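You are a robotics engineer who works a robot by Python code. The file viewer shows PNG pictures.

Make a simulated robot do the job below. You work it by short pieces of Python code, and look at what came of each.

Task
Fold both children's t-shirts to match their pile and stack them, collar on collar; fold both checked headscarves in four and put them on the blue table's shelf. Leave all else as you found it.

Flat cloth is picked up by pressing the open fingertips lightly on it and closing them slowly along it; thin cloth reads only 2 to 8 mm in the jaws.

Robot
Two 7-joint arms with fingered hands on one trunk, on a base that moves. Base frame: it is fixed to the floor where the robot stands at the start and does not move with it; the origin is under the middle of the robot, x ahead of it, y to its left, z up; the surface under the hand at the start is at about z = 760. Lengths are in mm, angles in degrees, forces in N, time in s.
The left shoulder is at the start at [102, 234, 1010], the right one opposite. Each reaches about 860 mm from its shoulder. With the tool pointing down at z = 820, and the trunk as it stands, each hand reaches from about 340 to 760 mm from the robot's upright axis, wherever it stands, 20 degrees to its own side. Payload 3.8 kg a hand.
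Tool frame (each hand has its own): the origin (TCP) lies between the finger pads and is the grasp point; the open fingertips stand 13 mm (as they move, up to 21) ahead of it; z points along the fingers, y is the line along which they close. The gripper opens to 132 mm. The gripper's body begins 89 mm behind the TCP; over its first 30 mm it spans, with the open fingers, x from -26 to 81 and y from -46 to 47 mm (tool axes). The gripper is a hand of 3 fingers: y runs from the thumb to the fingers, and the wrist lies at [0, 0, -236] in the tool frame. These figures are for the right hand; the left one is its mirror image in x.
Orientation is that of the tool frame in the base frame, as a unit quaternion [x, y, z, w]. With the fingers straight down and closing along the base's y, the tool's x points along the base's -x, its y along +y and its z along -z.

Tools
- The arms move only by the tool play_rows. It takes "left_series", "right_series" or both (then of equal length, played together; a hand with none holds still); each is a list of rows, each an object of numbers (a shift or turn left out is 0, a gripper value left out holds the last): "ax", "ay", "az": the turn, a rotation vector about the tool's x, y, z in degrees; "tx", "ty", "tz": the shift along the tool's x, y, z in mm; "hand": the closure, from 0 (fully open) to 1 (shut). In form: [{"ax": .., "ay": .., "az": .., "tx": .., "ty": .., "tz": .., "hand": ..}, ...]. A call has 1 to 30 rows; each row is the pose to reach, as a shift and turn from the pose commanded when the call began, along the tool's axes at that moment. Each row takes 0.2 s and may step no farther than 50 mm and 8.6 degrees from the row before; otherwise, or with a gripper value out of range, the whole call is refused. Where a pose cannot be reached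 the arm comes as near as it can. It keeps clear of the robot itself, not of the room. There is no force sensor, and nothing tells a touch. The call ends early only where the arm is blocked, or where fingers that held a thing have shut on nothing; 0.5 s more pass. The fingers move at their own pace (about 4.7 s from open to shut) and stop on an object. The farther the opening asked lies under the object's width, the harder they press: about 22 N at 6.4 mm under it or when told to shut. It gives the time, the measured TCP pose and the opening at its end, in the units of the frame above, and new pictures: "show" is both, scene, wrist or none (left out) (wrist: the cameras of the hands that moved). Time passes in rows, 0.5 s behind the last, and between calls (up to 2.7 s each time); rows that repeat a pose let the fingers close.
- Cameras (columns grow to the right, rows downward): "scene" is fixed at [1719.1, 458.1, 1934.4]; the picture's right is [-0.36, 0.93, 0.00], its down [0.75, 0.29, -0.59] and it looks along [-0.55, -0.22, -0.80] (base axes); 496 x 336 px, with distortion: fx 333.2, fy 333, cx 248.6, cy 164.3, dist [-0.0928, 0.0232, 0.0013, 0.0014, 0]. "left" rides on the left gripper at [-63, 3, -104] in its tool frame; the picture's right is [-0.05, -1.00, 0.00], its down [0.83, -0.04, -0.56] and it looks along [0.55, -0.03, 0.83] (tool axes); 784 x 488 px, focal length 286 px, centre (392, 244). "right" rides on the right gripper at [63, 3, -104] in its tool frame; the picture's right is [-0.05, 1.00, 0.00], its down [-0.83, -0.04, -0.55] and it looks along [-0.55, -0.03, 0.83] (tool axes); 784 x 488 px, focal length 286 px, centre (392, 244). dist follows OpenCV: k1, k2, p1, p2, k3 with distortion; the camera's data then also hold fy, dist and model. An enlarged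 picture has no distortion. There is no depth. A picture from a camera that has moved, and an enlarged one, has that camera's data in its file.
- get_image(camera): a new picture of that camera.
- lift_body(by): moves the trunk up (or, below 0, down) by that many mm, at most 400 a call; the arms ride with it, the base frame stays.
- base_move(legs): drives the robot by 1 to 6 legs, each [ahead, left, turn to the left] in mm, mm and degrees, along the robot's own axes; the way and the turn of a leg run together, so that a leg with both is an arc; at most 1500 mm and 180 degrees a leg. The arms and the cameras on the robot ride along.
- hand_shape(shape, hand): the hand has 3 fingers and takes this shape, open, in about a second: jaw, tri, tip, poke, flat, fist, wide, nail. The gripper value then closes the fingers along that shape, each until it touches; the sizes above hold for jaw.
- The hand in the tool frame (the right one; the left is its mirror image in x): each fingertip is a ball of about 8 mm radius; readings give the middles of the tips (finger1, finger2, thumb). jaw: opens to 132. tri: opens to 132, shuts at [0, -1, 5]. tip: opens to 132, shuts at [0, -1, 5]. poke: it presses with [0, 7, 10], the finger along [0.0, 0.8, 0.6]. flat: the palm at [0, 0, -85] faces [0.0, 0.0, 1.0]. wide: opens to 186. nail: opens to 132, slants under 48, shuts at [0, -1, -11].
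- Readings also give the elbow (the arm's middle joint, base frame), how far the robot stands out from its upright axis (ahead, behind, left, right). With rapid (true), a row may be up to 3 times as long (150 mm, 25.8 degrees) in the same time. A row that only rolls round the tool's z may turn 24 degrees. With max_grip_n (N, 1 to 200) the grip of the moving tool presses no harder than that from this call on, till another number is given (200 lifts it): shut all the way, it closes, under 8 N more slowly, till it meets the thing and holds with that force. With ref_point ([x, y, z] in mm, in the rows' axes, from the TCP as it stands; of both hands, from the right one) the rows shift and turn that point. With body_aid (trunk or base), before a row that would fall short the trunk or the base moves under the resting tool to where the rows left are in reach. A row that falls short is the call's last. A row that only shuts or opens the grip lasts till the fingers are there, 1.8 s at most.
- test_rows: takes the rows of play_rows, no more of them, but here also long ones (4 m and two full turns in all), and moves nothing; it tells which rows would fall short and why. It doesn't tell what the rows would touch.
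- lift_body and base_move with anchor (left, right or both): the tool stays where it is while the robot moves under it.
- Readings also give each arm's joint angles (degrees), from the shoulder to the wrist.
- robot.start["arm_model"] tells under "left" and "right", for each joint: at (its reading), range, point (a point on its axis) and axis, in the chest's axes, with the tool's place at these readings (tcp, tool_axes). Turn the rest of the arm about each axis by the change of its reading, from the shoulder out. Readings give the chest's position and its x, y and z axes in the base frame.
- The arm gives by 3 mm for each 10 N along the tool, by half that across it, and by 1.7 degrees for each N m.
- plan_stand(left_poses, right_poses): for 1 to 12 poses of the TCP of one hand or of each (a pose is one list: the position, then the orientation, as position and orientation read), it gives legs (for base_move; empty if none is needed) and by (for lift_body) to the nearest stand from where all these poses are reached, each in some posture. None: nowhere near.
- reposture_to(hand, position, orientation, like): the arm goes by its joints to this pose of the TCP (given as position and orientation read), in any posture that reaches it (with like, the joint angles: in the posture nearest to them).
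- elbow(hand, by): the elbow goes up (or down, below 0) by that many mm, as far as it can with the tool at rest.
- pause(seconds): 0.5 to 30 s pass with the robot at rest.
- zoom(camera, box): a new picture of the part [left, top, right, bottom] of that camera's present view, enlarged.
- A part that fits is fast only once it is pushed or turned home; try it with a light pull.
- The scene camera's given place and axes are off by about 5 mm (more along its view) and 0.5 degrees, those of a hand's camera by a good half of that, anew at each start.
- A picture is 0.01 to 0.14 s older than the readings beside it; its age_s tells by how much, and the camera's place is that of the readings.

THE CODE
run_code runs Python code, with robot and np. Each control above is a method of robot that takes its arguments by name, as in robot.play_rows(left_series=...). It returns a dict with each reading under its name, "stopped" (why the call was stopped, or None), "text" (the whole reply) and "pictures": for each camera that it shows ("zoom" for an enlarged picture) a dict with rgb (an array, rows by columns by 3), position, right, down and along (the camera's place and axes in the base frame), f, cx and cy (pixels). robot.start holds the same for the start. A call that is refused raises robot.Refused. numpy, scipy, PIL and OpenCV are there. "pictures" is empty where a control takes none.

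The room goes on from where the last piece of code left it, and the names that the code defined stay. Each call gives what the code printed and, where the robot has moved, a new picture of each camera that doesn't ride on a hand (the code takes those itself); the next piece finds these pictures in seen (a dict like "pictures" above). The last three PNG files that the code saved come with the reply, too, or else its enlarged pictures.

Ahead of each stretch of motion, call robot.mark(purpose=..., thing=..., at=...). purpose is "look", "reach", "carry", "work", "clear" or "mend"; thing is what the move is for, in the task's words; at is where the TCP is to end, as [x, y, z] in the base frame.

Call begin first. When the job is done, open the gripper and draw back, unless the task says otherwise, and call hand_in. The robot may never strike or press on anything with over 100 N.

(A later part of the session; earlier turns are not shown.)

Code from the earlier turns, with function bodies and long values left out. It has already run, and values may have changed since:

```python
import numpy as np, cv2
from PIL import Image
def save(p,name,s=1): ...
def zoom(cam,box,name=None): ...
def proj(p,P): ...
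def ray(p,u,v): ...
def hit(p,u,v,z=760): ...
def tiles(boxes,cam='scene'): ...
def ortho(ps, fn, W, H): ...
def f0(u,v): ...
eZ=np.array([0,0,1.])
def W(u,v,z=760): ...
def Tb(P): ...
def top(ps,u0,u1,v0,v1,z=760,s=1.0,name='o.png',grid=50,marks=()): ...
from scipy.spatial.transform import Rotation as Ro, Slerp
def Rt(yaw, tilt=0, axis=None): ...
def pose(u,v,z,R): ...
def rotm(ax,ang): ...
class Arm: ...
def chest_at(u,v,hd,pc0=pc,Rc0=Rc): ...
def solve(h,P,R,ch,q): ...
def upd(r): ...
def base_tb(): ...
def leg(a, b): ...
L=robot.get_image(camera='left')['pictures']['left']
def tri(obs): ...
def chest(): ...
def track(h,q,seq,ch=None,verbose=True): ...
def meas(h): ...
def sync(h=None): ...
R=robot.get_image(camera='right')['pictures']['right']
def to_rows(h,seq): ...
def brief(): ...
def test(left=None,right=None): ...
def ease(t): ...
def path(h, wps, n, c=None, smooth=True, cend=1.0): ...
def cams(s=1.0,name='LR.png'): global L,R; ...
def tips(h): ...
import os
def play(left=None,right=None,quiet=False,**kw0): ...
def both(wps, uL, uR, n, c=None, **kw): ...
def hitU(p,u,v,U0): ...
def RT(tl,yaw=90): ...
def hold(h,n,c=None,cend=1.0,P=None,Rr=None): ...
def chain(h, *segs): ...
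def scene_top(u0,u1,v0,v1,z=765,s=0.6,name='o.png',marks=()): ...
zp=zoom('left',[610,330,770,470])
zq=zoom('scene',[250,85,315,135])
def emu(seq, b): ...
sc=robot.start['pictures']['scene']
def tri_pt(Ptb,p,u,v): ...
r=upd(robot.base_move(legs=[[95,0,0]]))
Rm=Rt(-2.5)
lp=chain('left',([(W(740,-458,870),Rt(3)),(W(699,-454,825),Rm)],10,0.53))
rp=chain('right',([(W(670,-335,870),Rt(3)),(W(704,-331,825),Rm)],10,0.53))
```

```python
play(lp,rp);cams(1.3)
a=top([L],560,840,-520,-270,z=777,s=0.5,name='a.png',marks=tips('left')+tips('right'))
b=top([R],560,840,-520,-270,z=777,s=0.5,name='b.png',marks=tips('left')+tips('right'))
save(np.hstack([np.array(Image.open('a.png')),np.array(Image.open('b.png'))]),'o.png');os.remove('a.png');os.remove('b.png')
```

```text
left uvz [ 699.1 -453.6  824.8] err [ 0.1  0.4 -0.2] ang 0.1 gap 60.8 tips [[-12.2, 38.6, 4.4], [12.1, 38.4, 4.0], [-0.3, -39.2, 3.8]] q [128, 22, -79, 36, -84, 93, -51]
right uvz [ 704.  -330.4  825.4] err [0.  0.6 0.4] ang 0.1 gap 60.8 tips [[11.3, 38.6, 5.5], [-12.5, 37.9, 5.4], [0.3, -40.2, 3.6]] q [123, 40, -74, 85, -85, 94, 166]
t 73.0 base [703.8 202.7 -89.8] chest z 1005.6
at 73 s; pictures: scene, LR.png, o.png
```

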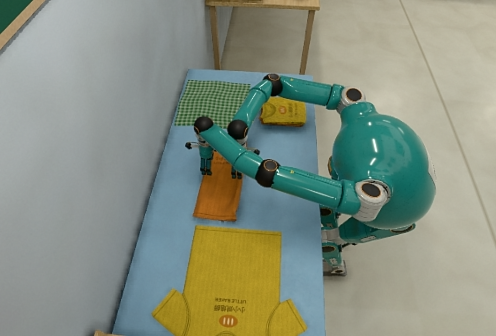

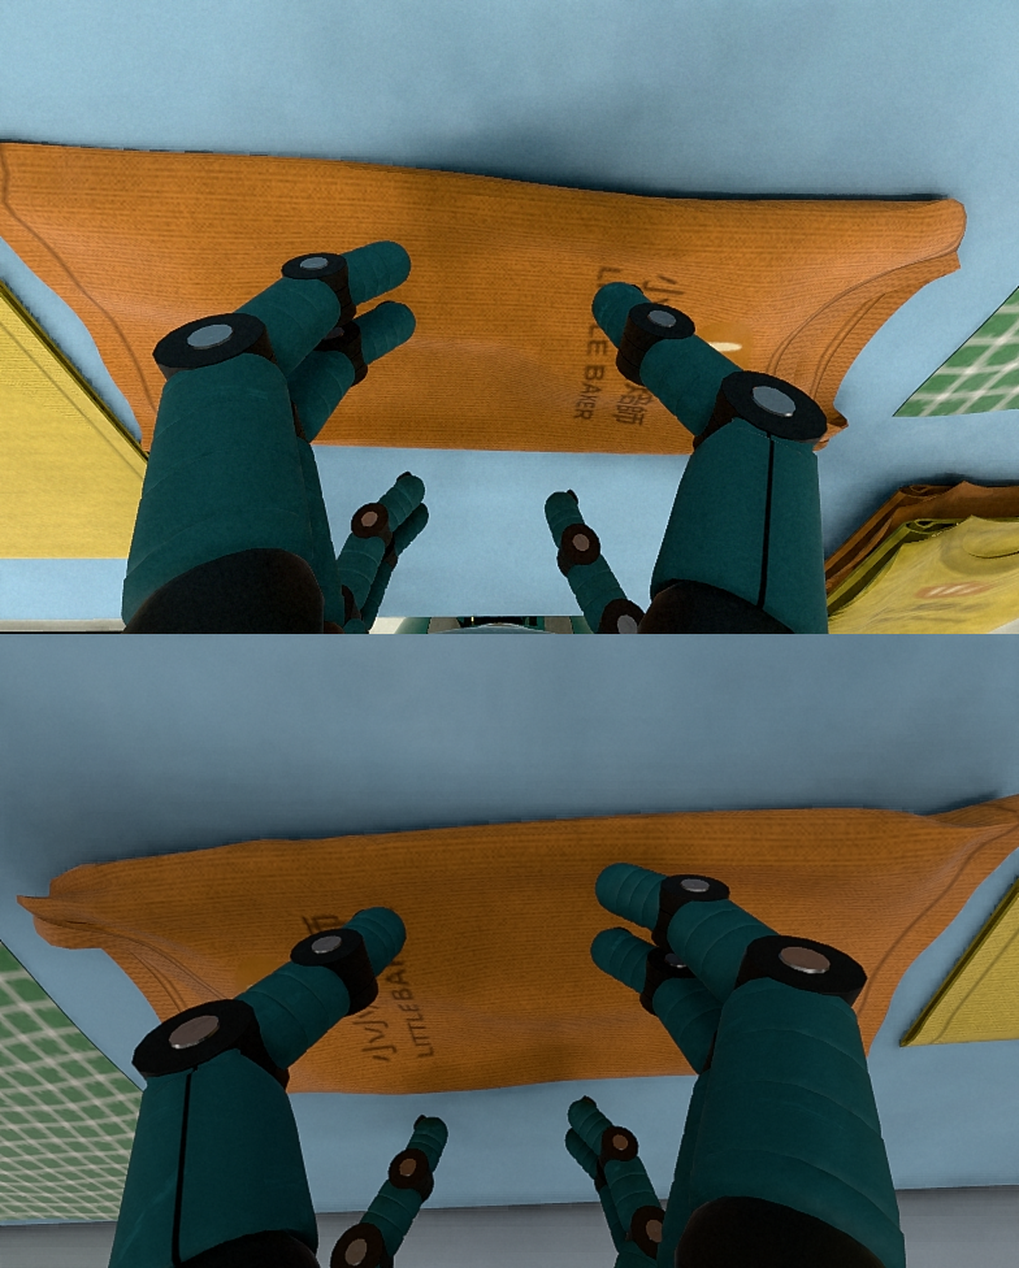

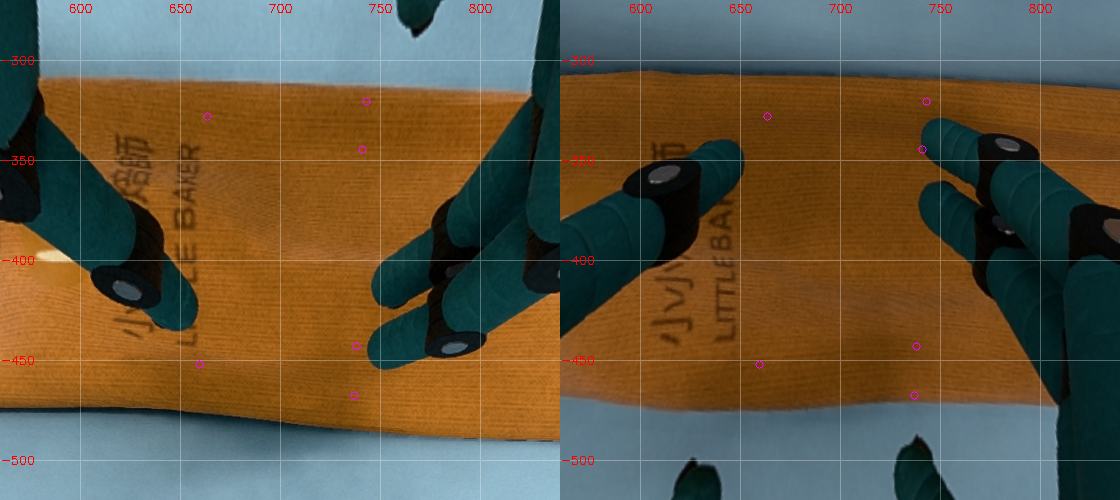

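```python
lp=chain('left',([(W(699,-457,792),Rm),(W(699,-457,777),Rm)],6,None))
rp=chain('right',([(W(703,-331,792),Rm),(W(703,-331,776.5),Rm)],6,None))
play(lp,rp)
```

```text
left uvz [ 699.  -457.1  779.4] err [ 0.  -0.1  2.4] ang 0.4 gap 61.2 tips [[-12.2, 38.6, 4.4], [12.1, 38.4, 4.0], [-0.3, -40.4, 3.9]] q [124, 20, -80, 34, -86, 89, -52]
right uvz [ 703.  -330.4  777.9] err [0.  0.6 1.4] ang 0.1 gap 60.8 tips [[11.3, 38.6, 5.5], [-12.5, 37.9, 5.4], [0.3, -40.2, 3.6]] q [119, 39, -76, 86, -89, 90, 166]
t 74.6 base [703.8 202.7 -89.8] chest z 1005.8
at 75 s; pictures: scene
```

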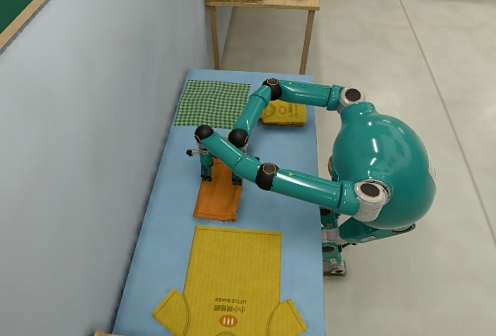

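```python
robot.mark(purpose='work',thing="fold the orange t-shirt in half",at=W(699,-457,1000).tolist())
lp=path('left',[(W(699,-457,776.5),Rm)],14,c=1.0,cend=0.88)
rp=path('right',[(W(703,-331,775.5),Rm)],14,c=1.0,cend=0.88)
play(lp,rp);cams(1.3)
```

```text
left uvz [ 699.  -456.6  778.4] err [-0.   0.4  1.9] ang 0.2 gap 11.8 tips [[-12.2, 9.8, 4.0], [12.2, 9.8, 3.7], [0.0, -10.3, 1.9]] q [124, 20, -80, 35, -86, 89, -52]
right uvz [ 703.  -330.4  777. ] err [0.  0.6 1.5] ang 0.1 gap 9.1 tips [[12.3, 10.0, 3.8], [-11.2, 11.4, 5.2], [0.0, -8.7, 2.5]] q [119, 39, -76, 86, -89, 90, 166]
t 80.4 base [703.8 202.7 -89.8] chest z 1005.8
at 81 s; pictures: scene, LR.png
```

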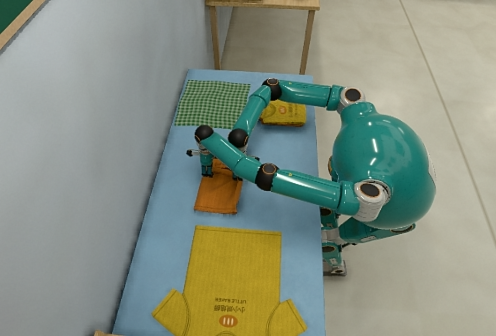

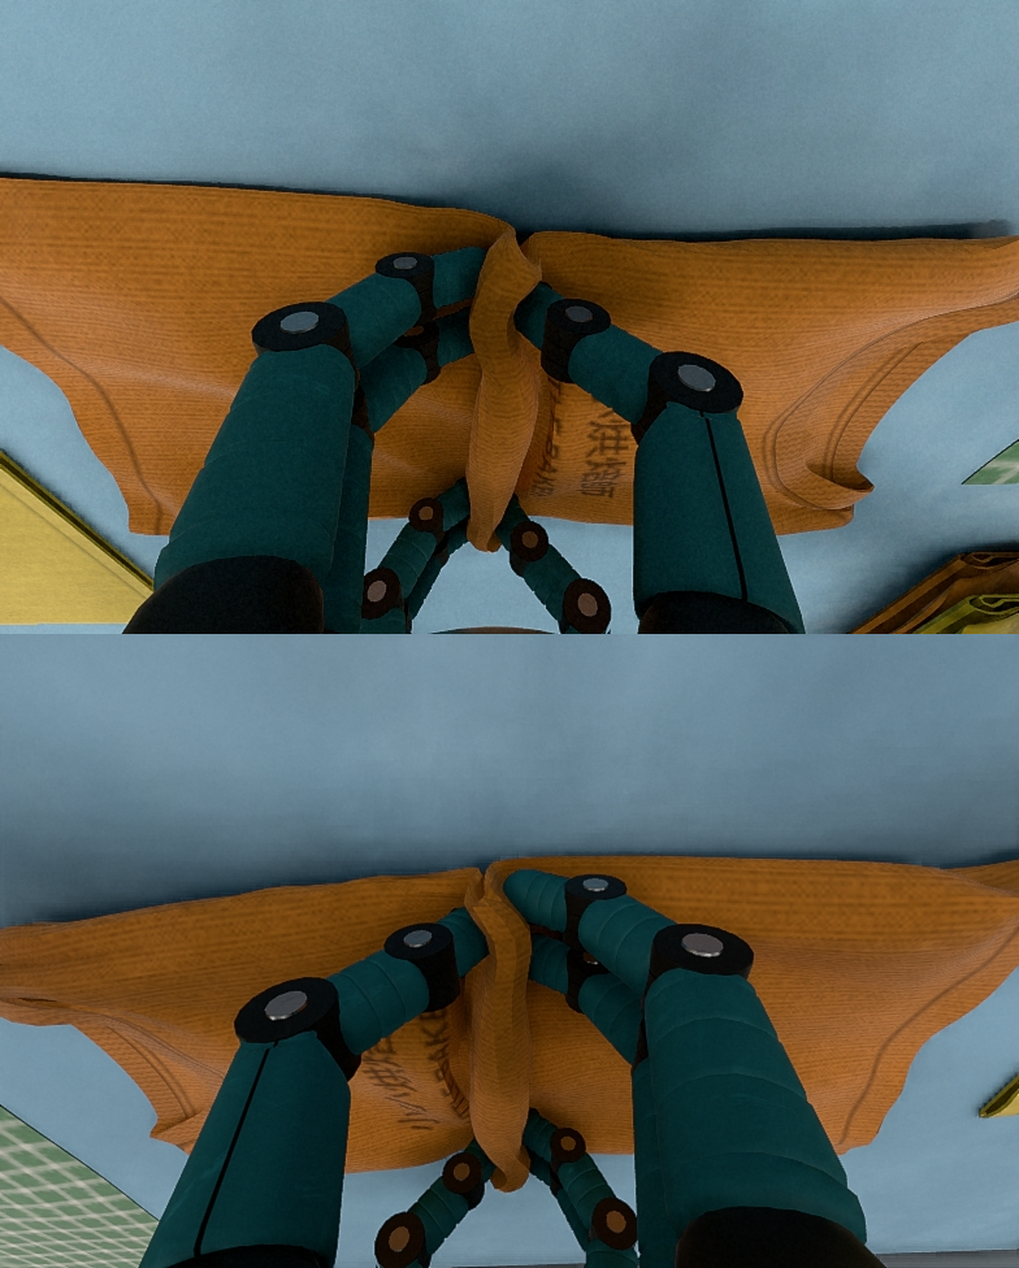

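```python
def pair(u,v,z,yaw,tilt=0,half=63,sgn=1):
    # two hands on one ridge; yaw: direction of tool y; tilt about the ridge line (negative: fingers point to -y)
    R0=Rt(yaw);x=R0[:,0];y=R0[:,1]
    Rr=Ro.from_rotvec(np.radians(tilt)*np.cross(y,eZ)).as_matrix()@R0
    c=W(u,v,z)
    return (c-x*half,Rr),(c+x*half,Rr)
def pairpath(wps,n,c=None,**kw):
    ps=[pair(*w) for w in wps]
    return path('left',[p_[0] for p_ in ps],n,c=c,**kw),path('right',[p_[1] for p_ in ps],n,c=c,**kw)
print([Tb(x[0]).round() for x in pair(701,-394,776,-2.5)],np.allclose(pair(701,-394,776,90,-30)[0][1],RT(-30)))
wps=[(701,-392,830,-2.5),(703,-378,910,-2.5),(707,-355,985,4)]
lp,rp=pairpath(wps,13)
test(lp,rp)
```

```text
[array([ 698., -457.,  776.]), array([ 704., -331.,  776.])] True
every row is in reach
left fingertips at the last pose, as now bent (base frame): [[1032.0, 43.0, 981.0], [1023.0, 66.0, 981.0], [1009.0, 47.0, 983.0]]
right fingertips at the last pose, as now bent (base frame): [[979.0, 184.0, 981.0], [988.0, 162.0, 981.0], [965.0, 166.0, 983.0]]
at 81 s; pictures: scene
```

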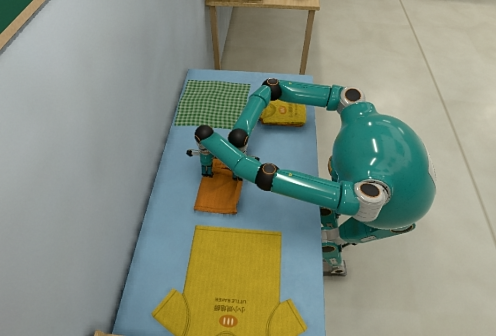

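```python
play(lp,rp);cams(1.3)
save(zoom('scene',[170,110,330,240]),'z1.png',2)
wps=[(707,-360,1010,30,-5),(705,-420,1030,62,-14),(704,-500,1030,90,-25)]
lp,rp=pairpath(wps,17)
test(lp,rp)
```

```text
left uvz [ 711.9 -417.2  985.5] err [0.5 0.7 0.5] ang 0.3 gap 11.8 tips [[-12.3, 9.7, 2.6], [12.2, 9.8, 3.7], [0.0, -10.3, 1.9]] q [141, 28, -75, 40, -80, 107, -41]
right uvz [ 703.1 -291.8  985.3] err [0.5 0.3 0.3] ang 0.1 gap 9.1 tips [[12.9, 7.9, 4.2], [-11.2, 11.4, 5.2], [0.0, -8.7, 2.5]] q [146, 44, -80, 83, -64, 98, 159]
t 84.2 base [703.8 202.7 -89.8] chest z 1006.1
every row is in reach
left fingertips at the last pose, as now bent (base frame): [[1104.0, -1.0, 1024.0], [1081.0, -8.0, 1023.0], [1098.0, -21.0, 1033.0]]
right fingertips at the last pose, as now bent (base frame): [[961.0, -45.0, 1023.0], [984.0, -36.0, 1022.0], [977.0, -56.0, 1032.0]]
at 86 s; pictures: scene, LR.png, z1.png
```

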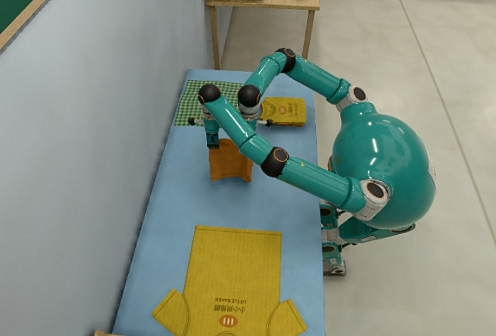

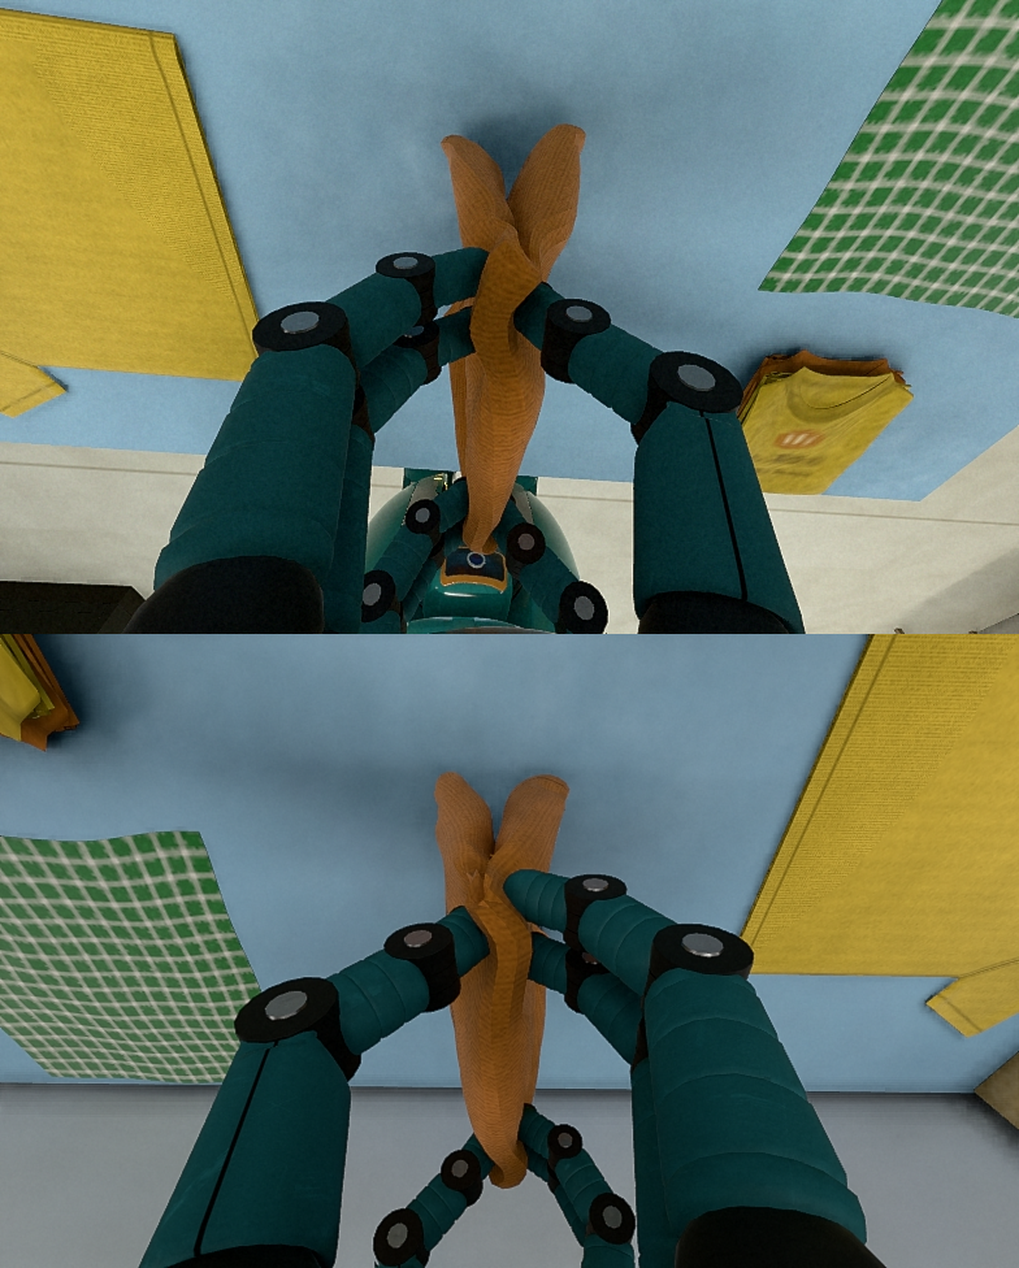

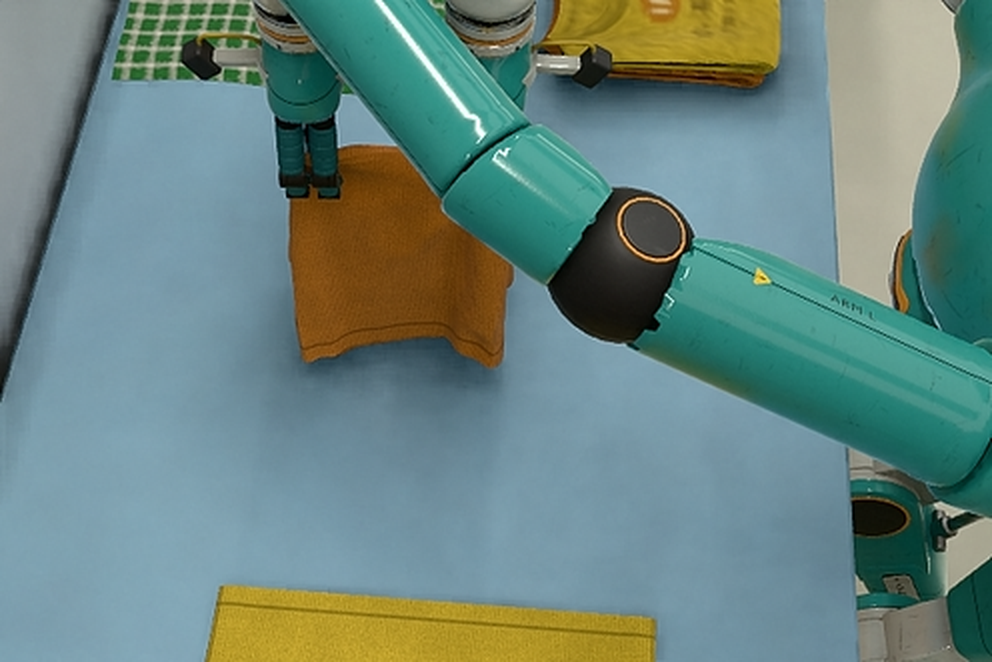

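```python
robot.mark(purpose='carry',thing="orange children's t-shirt onto the pile",at=W(388,-78,840).tolist())
play(lp,rp)
b=base_tb();r=upd(robot.base_move(legs=[leg(b,(325,425,-90))]));print(r['stopped'],{k:v for k,v in r.items() if k not in robot.start});sync();brief()
cams(1.3)
save(zoom('scene',[220,40,380,170]),'z1.png',2)
```

```text
left uvz [ 767.1 -499.7 1030.9] err [0.1 0.3 0.9] ang 0.3 gap 10.3 tips [[-11.8, 7.1, 3.6], [12.0, 8.8, 2.9], [-0.8, -9.2, 2.8]] q [143, 40, -79, 54, -92, 90, 45]
right uvz [ 641.1 -499.8 1030. ] err [0.1 0.2 0. ] ang 0.3 gap 8.4 tips [[11.8, 7.3, 2.6], [-11.8, 8.3, 4.5], [-0.2, -8.3, 2.4]] q [143, 40, -79, 54, -92, 90, 45]
t 89.8 base [703.8 202.7 -89.8] chest z 1006.1
None {}
left uvz [ 382.2 -276.  1030.6] err [0. 0. 0.] ang 0.0 gap 10.3 tips [[-11.8, 7.1, 3.6], [12.0, 8.8, 2.9], [-0.8, -9.2, 2.8]] q [143, 40, -79, 55, -92, 90, 45]
right uvz [ 256.1 -275.5 1030.5] err [0. 0. 0.] ang 0.0 gap 8.4 tips [[11.8, 7.3, 2.6], [-11.8, 8.3, 4.5], [-0.2, -8.3, 2.4]] q [143, 40, -79, 54, -92, 90, 45]
t 94.2 base [319.2 430.5 -90.3] chest z 1006.1
at 95 s; pictures: scene, LR.png, z1.png
```

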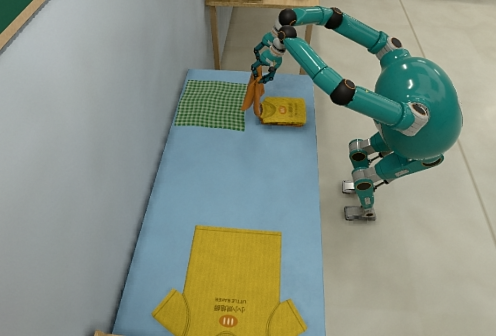

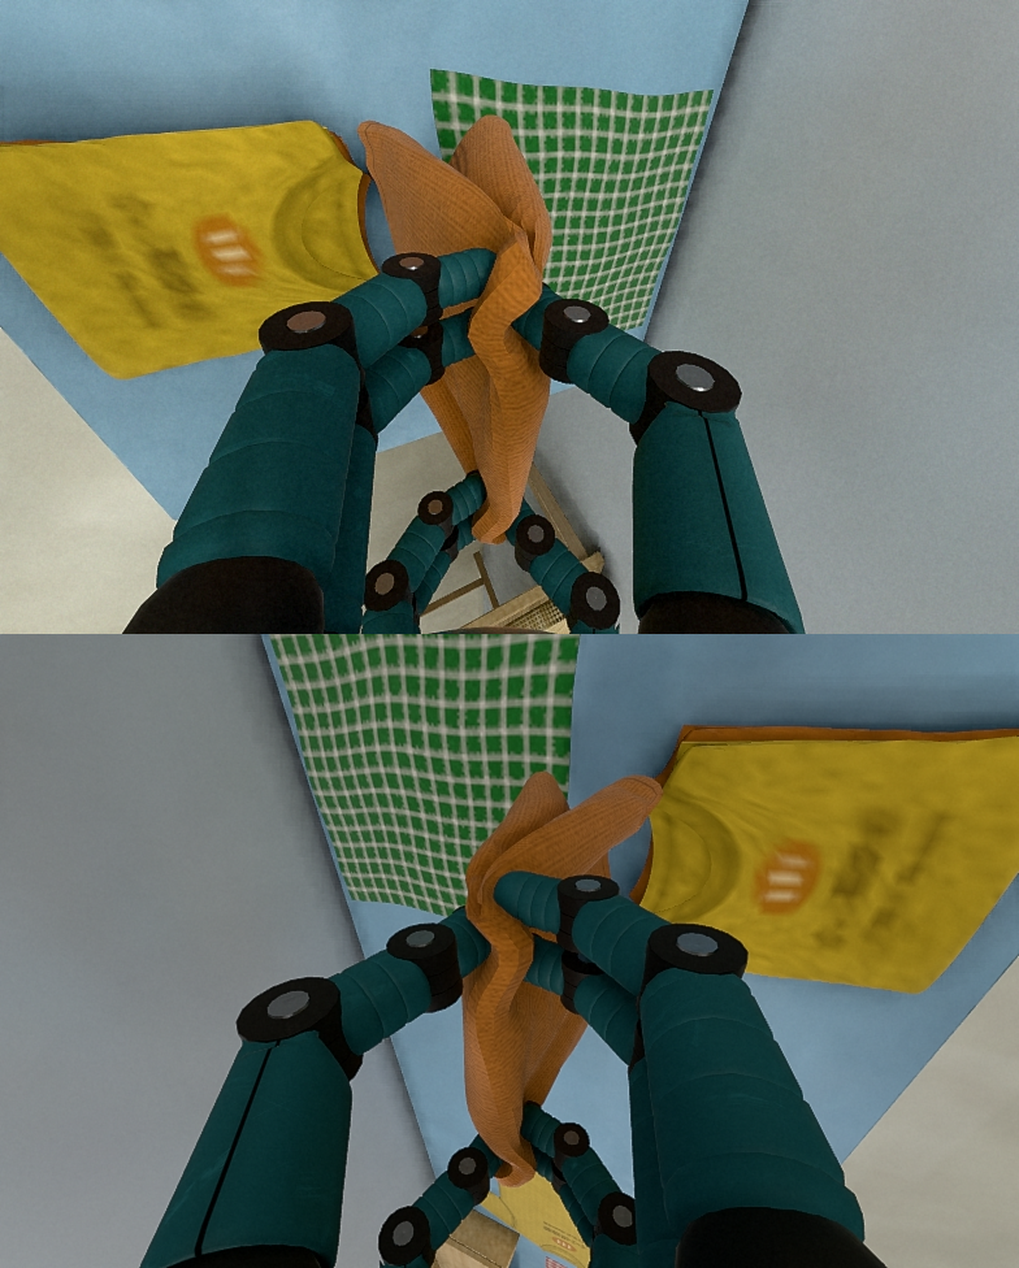

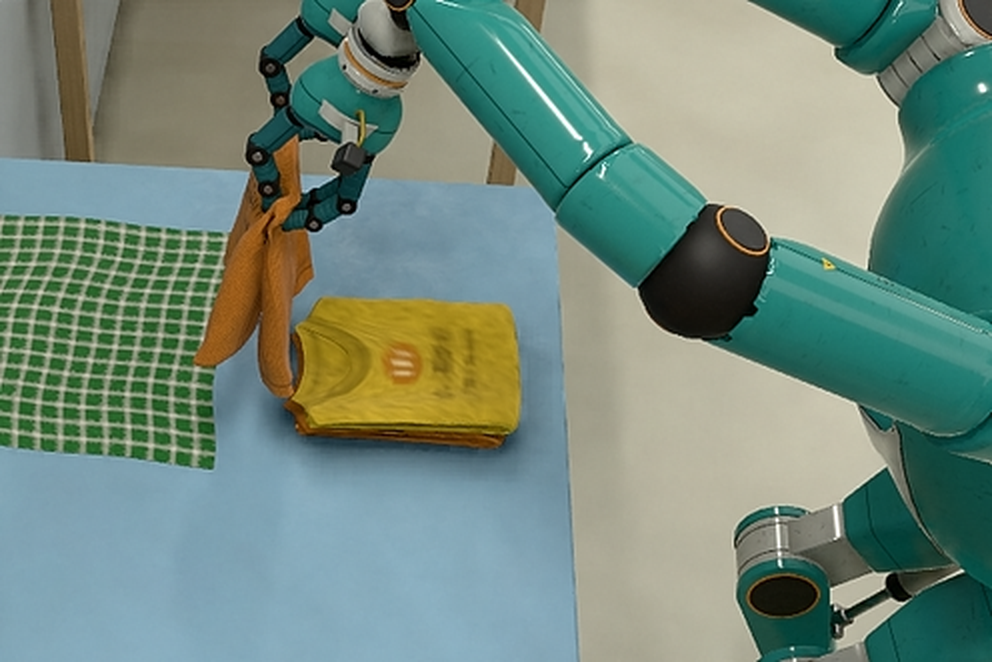

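```python
zs=zoom('scene',[220,40,380,170])
print('hem L',Tb(tri([(L,368/1.3,125/1.3),(zs,283/2,396/2)])).round())
print('hem R',Tb(tri([(R,655/1.3,156/1.3),(zs,310/2,280/2)])).round())
print('shoulder L',Tb(tri([(L,492/1.3,118/1.3),(zs,200/2,363/2)])).round())
a=top([L],180,480,-340,0,z=800,s=0.5,name='a.png')
b=top([R],180,480,-340,0,z=800,s=0.5,name='b.png')
save(np.hstack([np.array(Image.open('a.png')),np.array(Image.open('b.png'))]),'o.png');os.remove('a.png');os.remove('b.png')
```

```text
hem L [ 408. -268.  827.]
hem R [ 248. -256.  829.]
shoulder L [ 415. -344.  868.]
at 95 s; pictures: o.png
```

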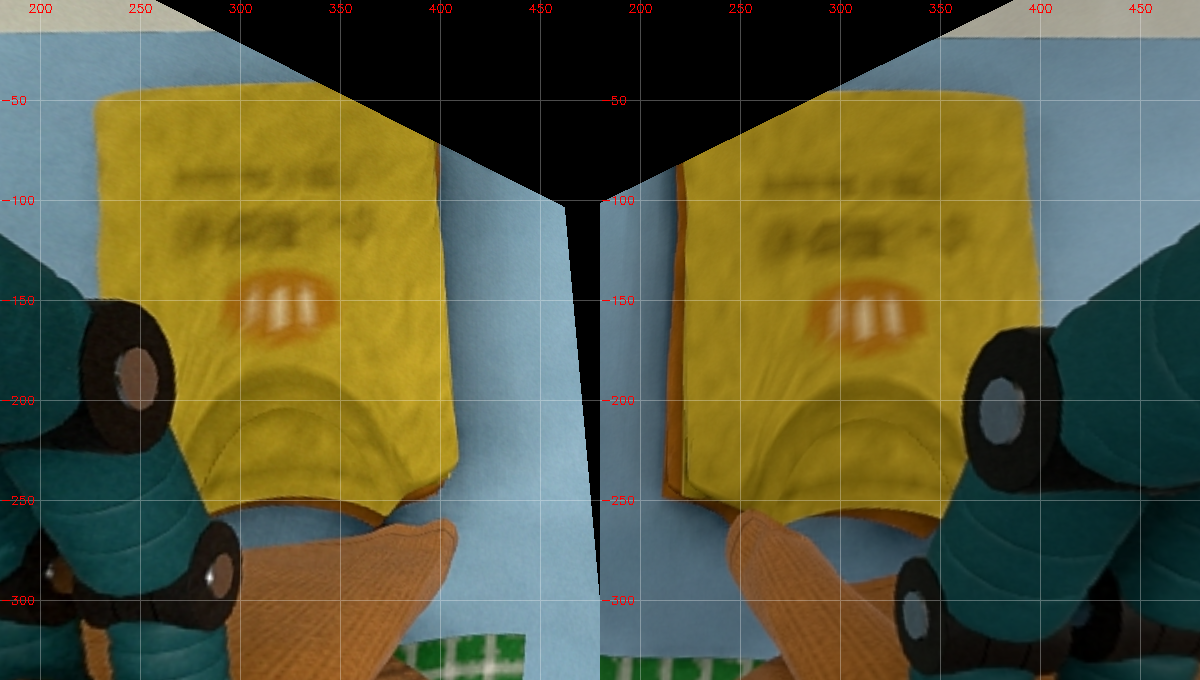

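```python
wps=[(312,-292,1005,90,-25),(311,-282,988,90,-25),(311,-245,984,90,-28),(311,-195,952,90,-33),(311,-150,912,90,-38)]
lp,rp=pairpath(wps,15)
wps2=[(311,-105,868,90,-43),(311,-76,842,90,-46)]
l2,r2=pairpath(wps2,2)
test(lp+l2,rp+r2)
play(lp,rp);cams(1.3)
save(zoom('scene',[230,60,330,140]),'z1.png',2)
```

```text
every row is in reach
left fingertips at the last pose, as now bent (base frame): [[608.0, 288.0, 834.0], [585.0, 281.0, 834.0], [600.0, 273.0, 847.0]]
right fingertips at the last pose, as now bent (base frame): [[465.0, 244.0, 835.0], [487.0, 251.0, 833.0], [479.0, 238.0, 846.0]]
left uvz [ 374.3 -150.   912.1] err [0.3 0.  0.1] ang 0.4 gap 9.9 tips [[-11.8, 7.1, 3.6], [12.0, 8.8, 2.9], [-0.8, -9.2, 2.8]] q [135, 56, -84, 114, -110, 84, 90]
right uvz [ 247.8 -149.9  912.1] err [-0.2  0.1  0.1] ang 0.2 gap 8.4 tips [[11.8, 7.3, 2.6], [-11.8, 8.3, 4.5], [-0.2, -8.3, 2.4]] q [134, 60, -83, 116, -111, 83, 89]
t 98.4 base [319.  430.6 -90.3] chest z 1005.8
at 99 s; pictures: scene, LR.png, z1.png
```

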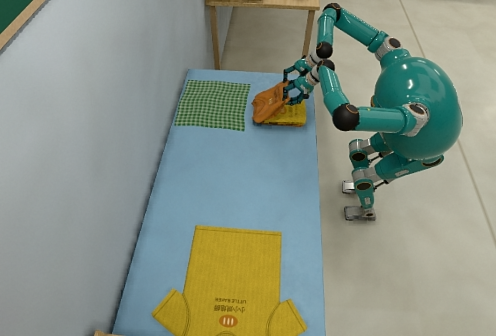

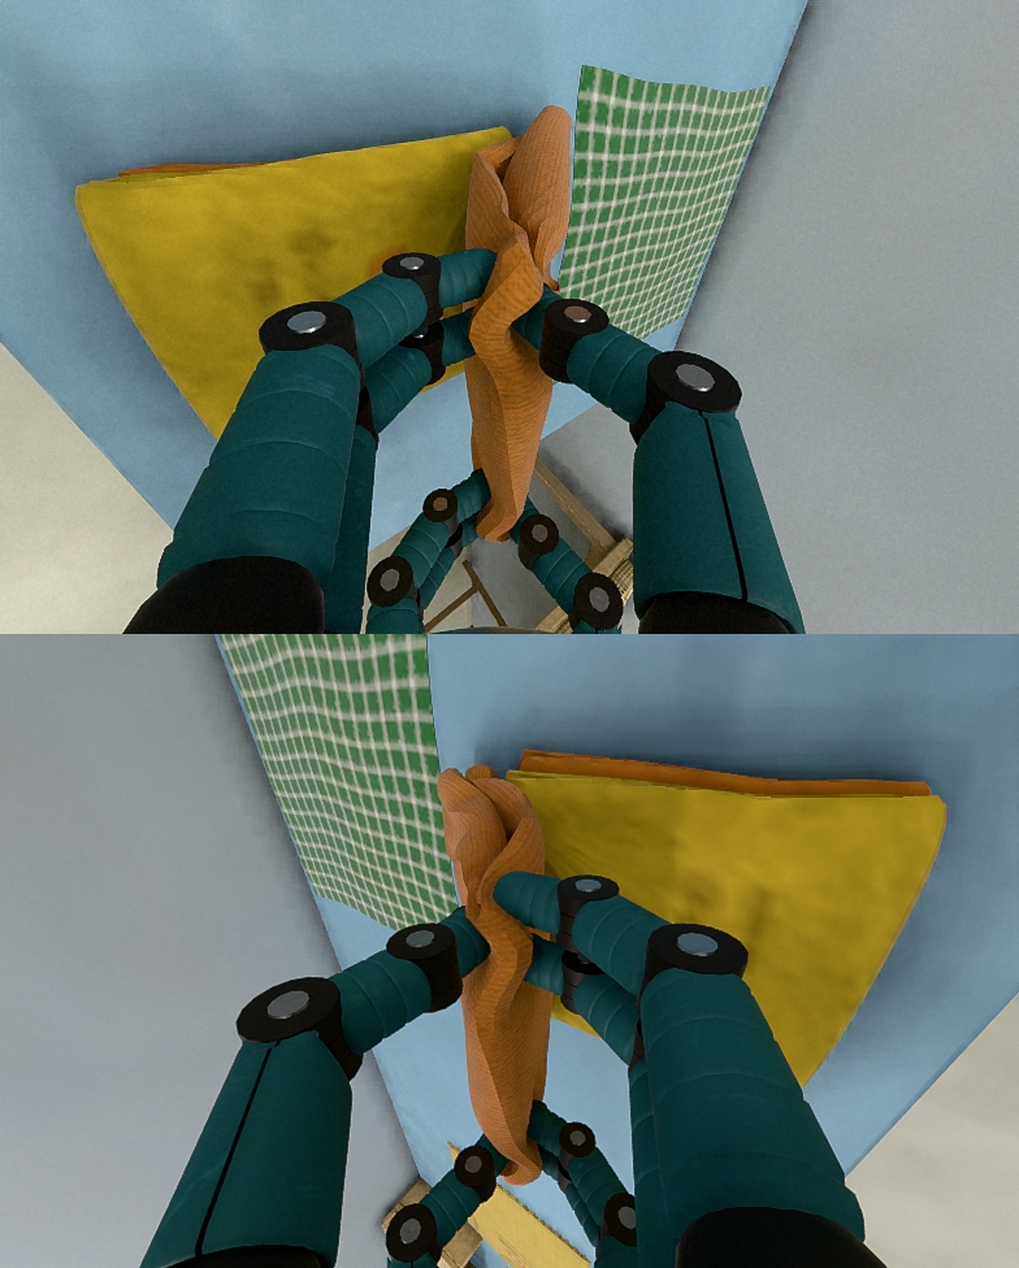

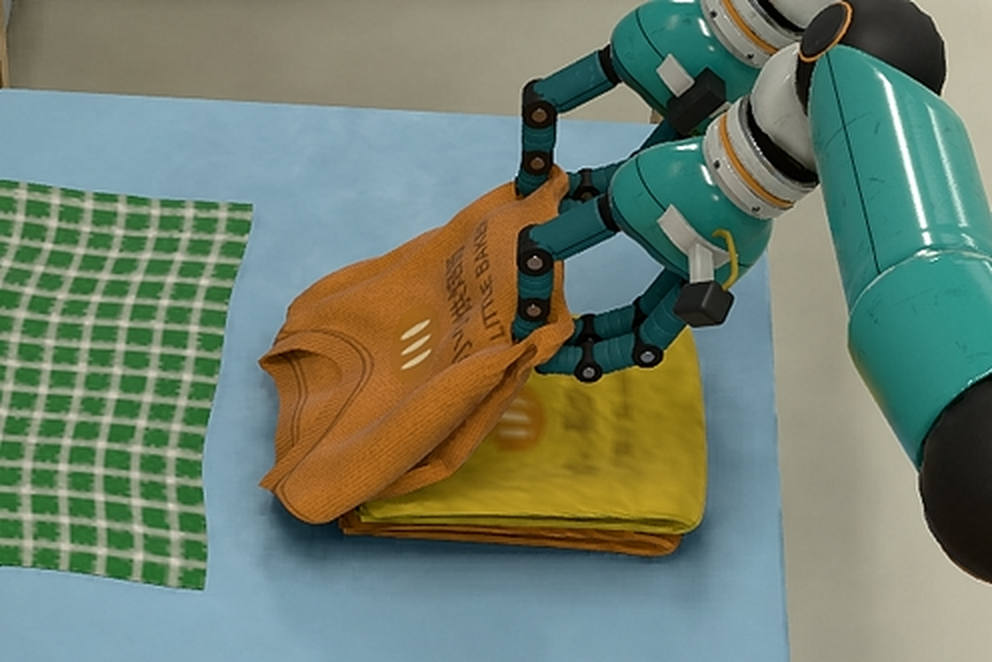

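```python
lp,rp=pairpath([(311,-108,875,90,-43),(311,-76,846,90,-46)],8)
play(lp,rp);cams(1.3)
save(zoom('scene',[230,60,330,140]),'z1.png',2)
scene_top(150,500,-350,20,z=825,s=0.45);
```

```text
left uvz [373.8 -75.9 846.6] err [-0.2  0.1  0.6] ang 0.4 gap 9.9 tips [[-11.8, 7.1, 3.6], [12.0, 8.8, 2.9], [-0.8, -9.2, 2.8]] q [130, 53, -90, 134, -128, 92, 114]
right uvz [248.6 -75.8 846.6] err [0.6 0.2 0.6] ang 0.1 gap 8.7 tips [[11.8, 7.3, 2.6], [-11.8, 8.3, 4.5], [-0.2, -8.3, 2.4]] q [128, 56, -89, 137, -130, 92, 112]
t 101.3 base [319.  430.6 -90.3] chest z 1006.1
at 101 s; pictures: scene, LR.png, z1.png, o.png
```

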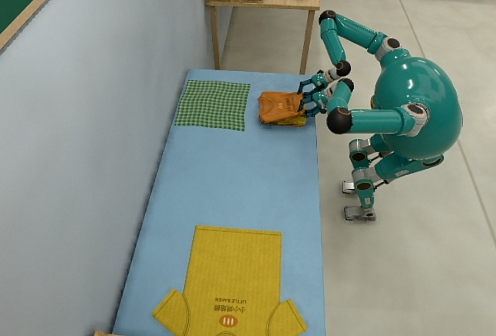

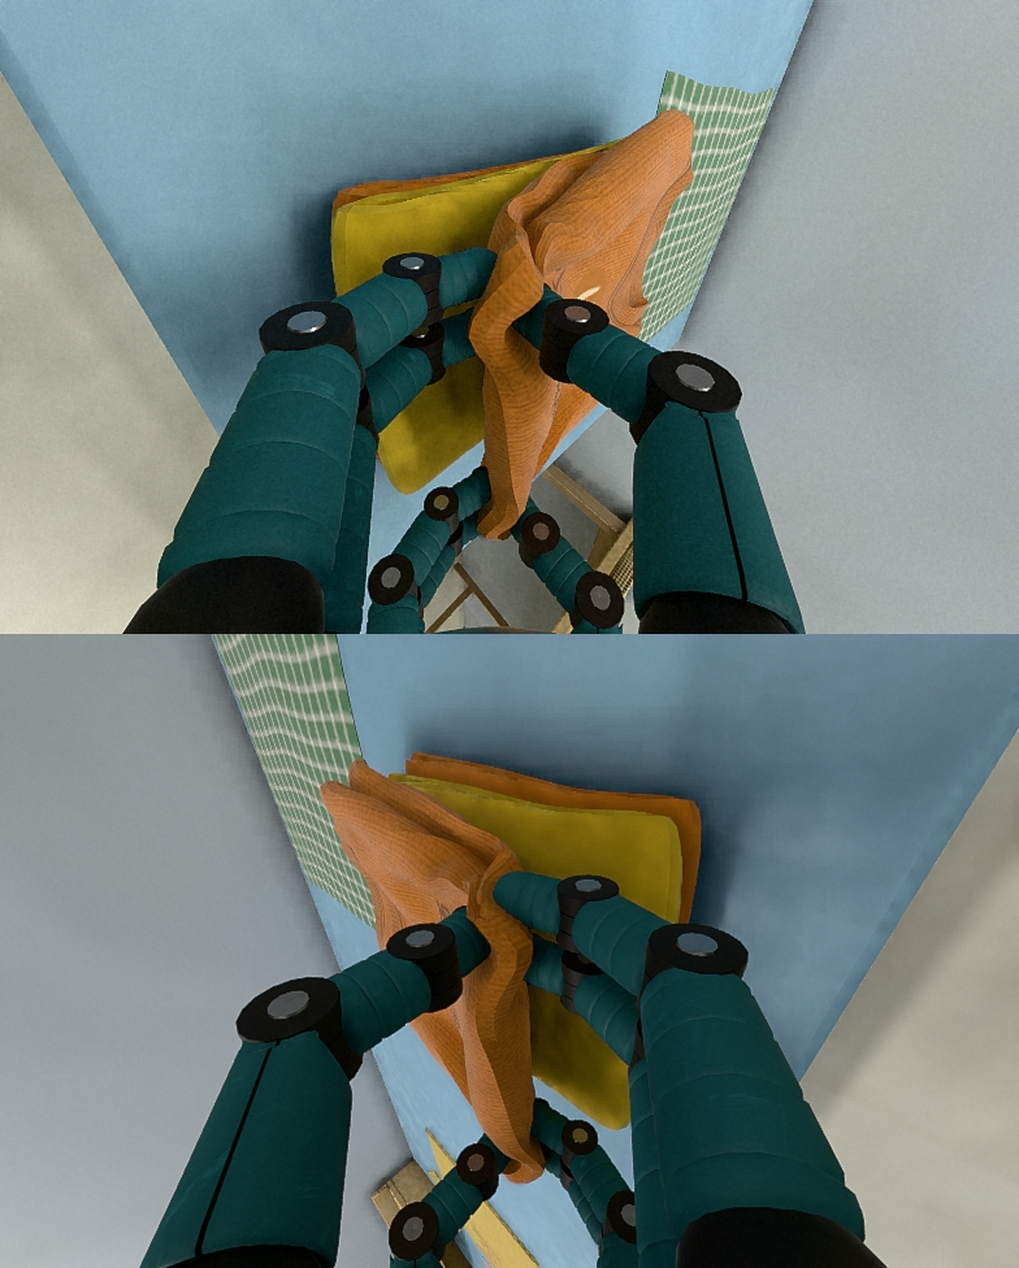

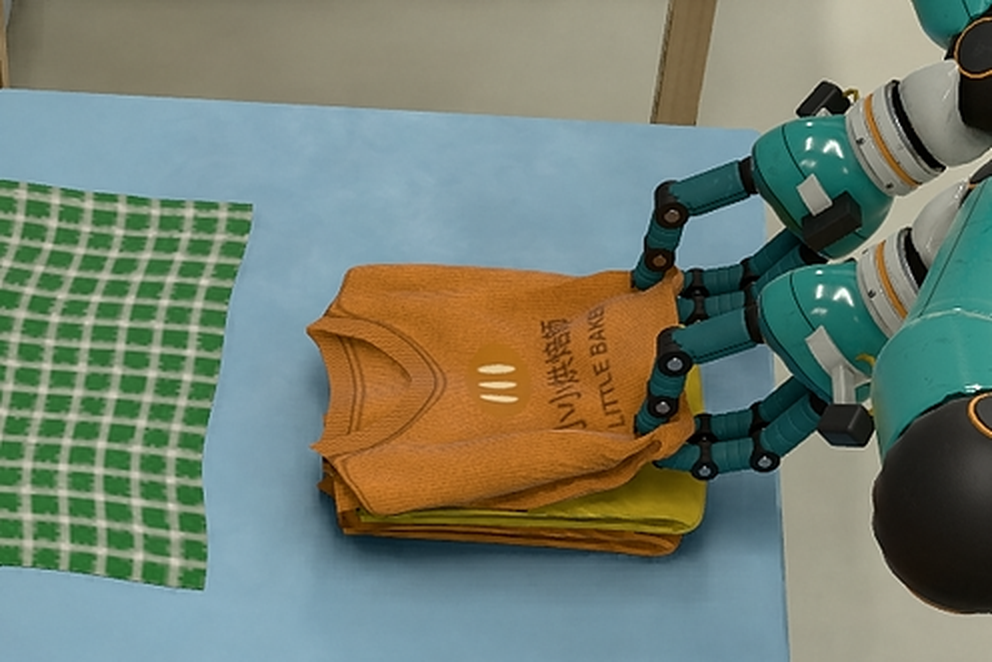

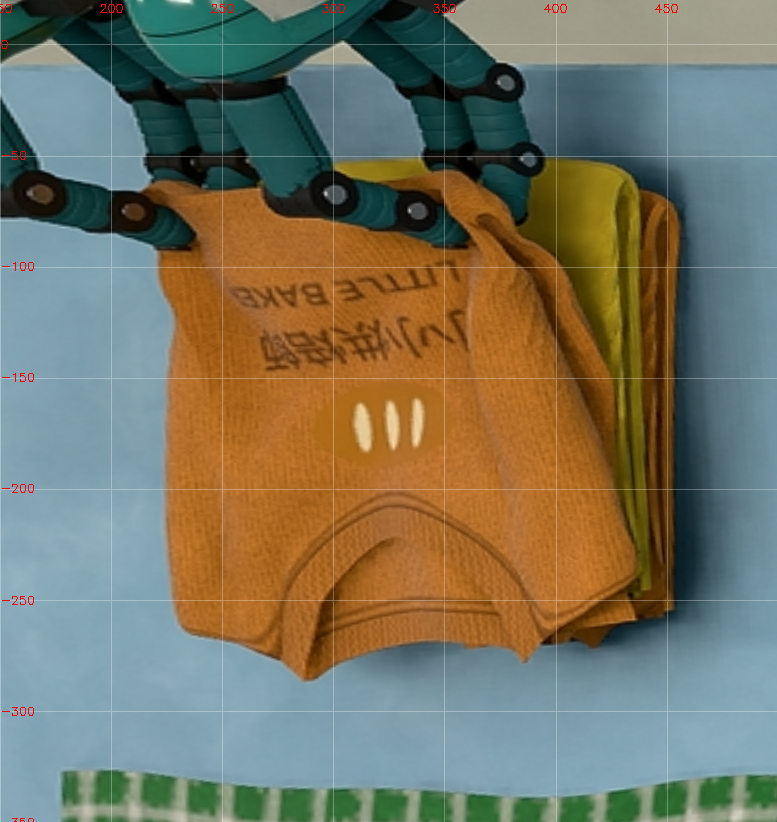

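```python
Rr=RT(-46)
lp=chain('left',([(W(375,-67,837),Rr)],3,None),([(W(375,-58,839),RT(-44))],8,0.72),([(W(385,-30,860),RT(-36)),(W(440,-30,930),RT(-15)),(W(490,-40,950),RT(0))],12,0.70))
rp=chain('right',([(W(249,-61,837),Rr)],3,None),([(W(249,-53,839),RT(-44))],8,0.72),([(W(240,-28,860),RT(-36)),(W(180,-30,930),RT(-15)),(W(140,-40,950),RT(0))],12,0.70))
test(lp,rp)
play(lp[:3],rp[:3],quiet=True)
robot.mark(purpose='clear',thing="orange children's t-shirt",at=W(490,-40,950).tolist())
play(lp[3:],rp[3:]);cams(1.3)
save(zoom('scene',[240,70,330,140]),'z1.png',2)
a=top([L],180,480,-340,0,z=825,s=0.5,name='a.png')
b=top([R],180,480,-340,0,z=825,s=0.5,name='b.png')
save(np.hstack([np.array(Image.open('a.png')),np.array(Image.open('b.png'))]),'o.png');os.remove('a.png');os.remove('b.png')
```

```text
every row is in reach
left fingertips at the last pose, as now bent (base frame): [[707.0, 360.0, 947.0], [684.0, 354.0, 947.0], [701.0, 340.0, 948.0]]
right fingertips at the last pose, as now bent (base frame): [[349.0, 251.0, 947.0], [372.0, 260.0, 946.0], [365.0, 240.0, 948.0]]
left uvz [489.9 -39.6 950.5] err [-0.1  0.4  0.5] ang 0.2 gap 38.4 tips [[-12.2, 27.5, 4.9], [12.2, 27.5, 5.0], [-0.3, -28.6, 4.2]] q [135, 74, -74, 109, -67, 100, 68]
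right uvz [140.4 -39.8 949.8] err [ 0.4  0.2 -0.2] ang 0.2 gap 36.9 tips [[11.6, 27.4, 6.1], [-12.3, 26.8, 6.3], [-0.4, -28.1, 3.5]] q [134, 75, -73, 109, -67, 100, 66]
t 107.3 base [319.  430.6 -90.3] chest z 1006.4
at 107 s; pictures: scene, LR.png, z1.png, o.png
```

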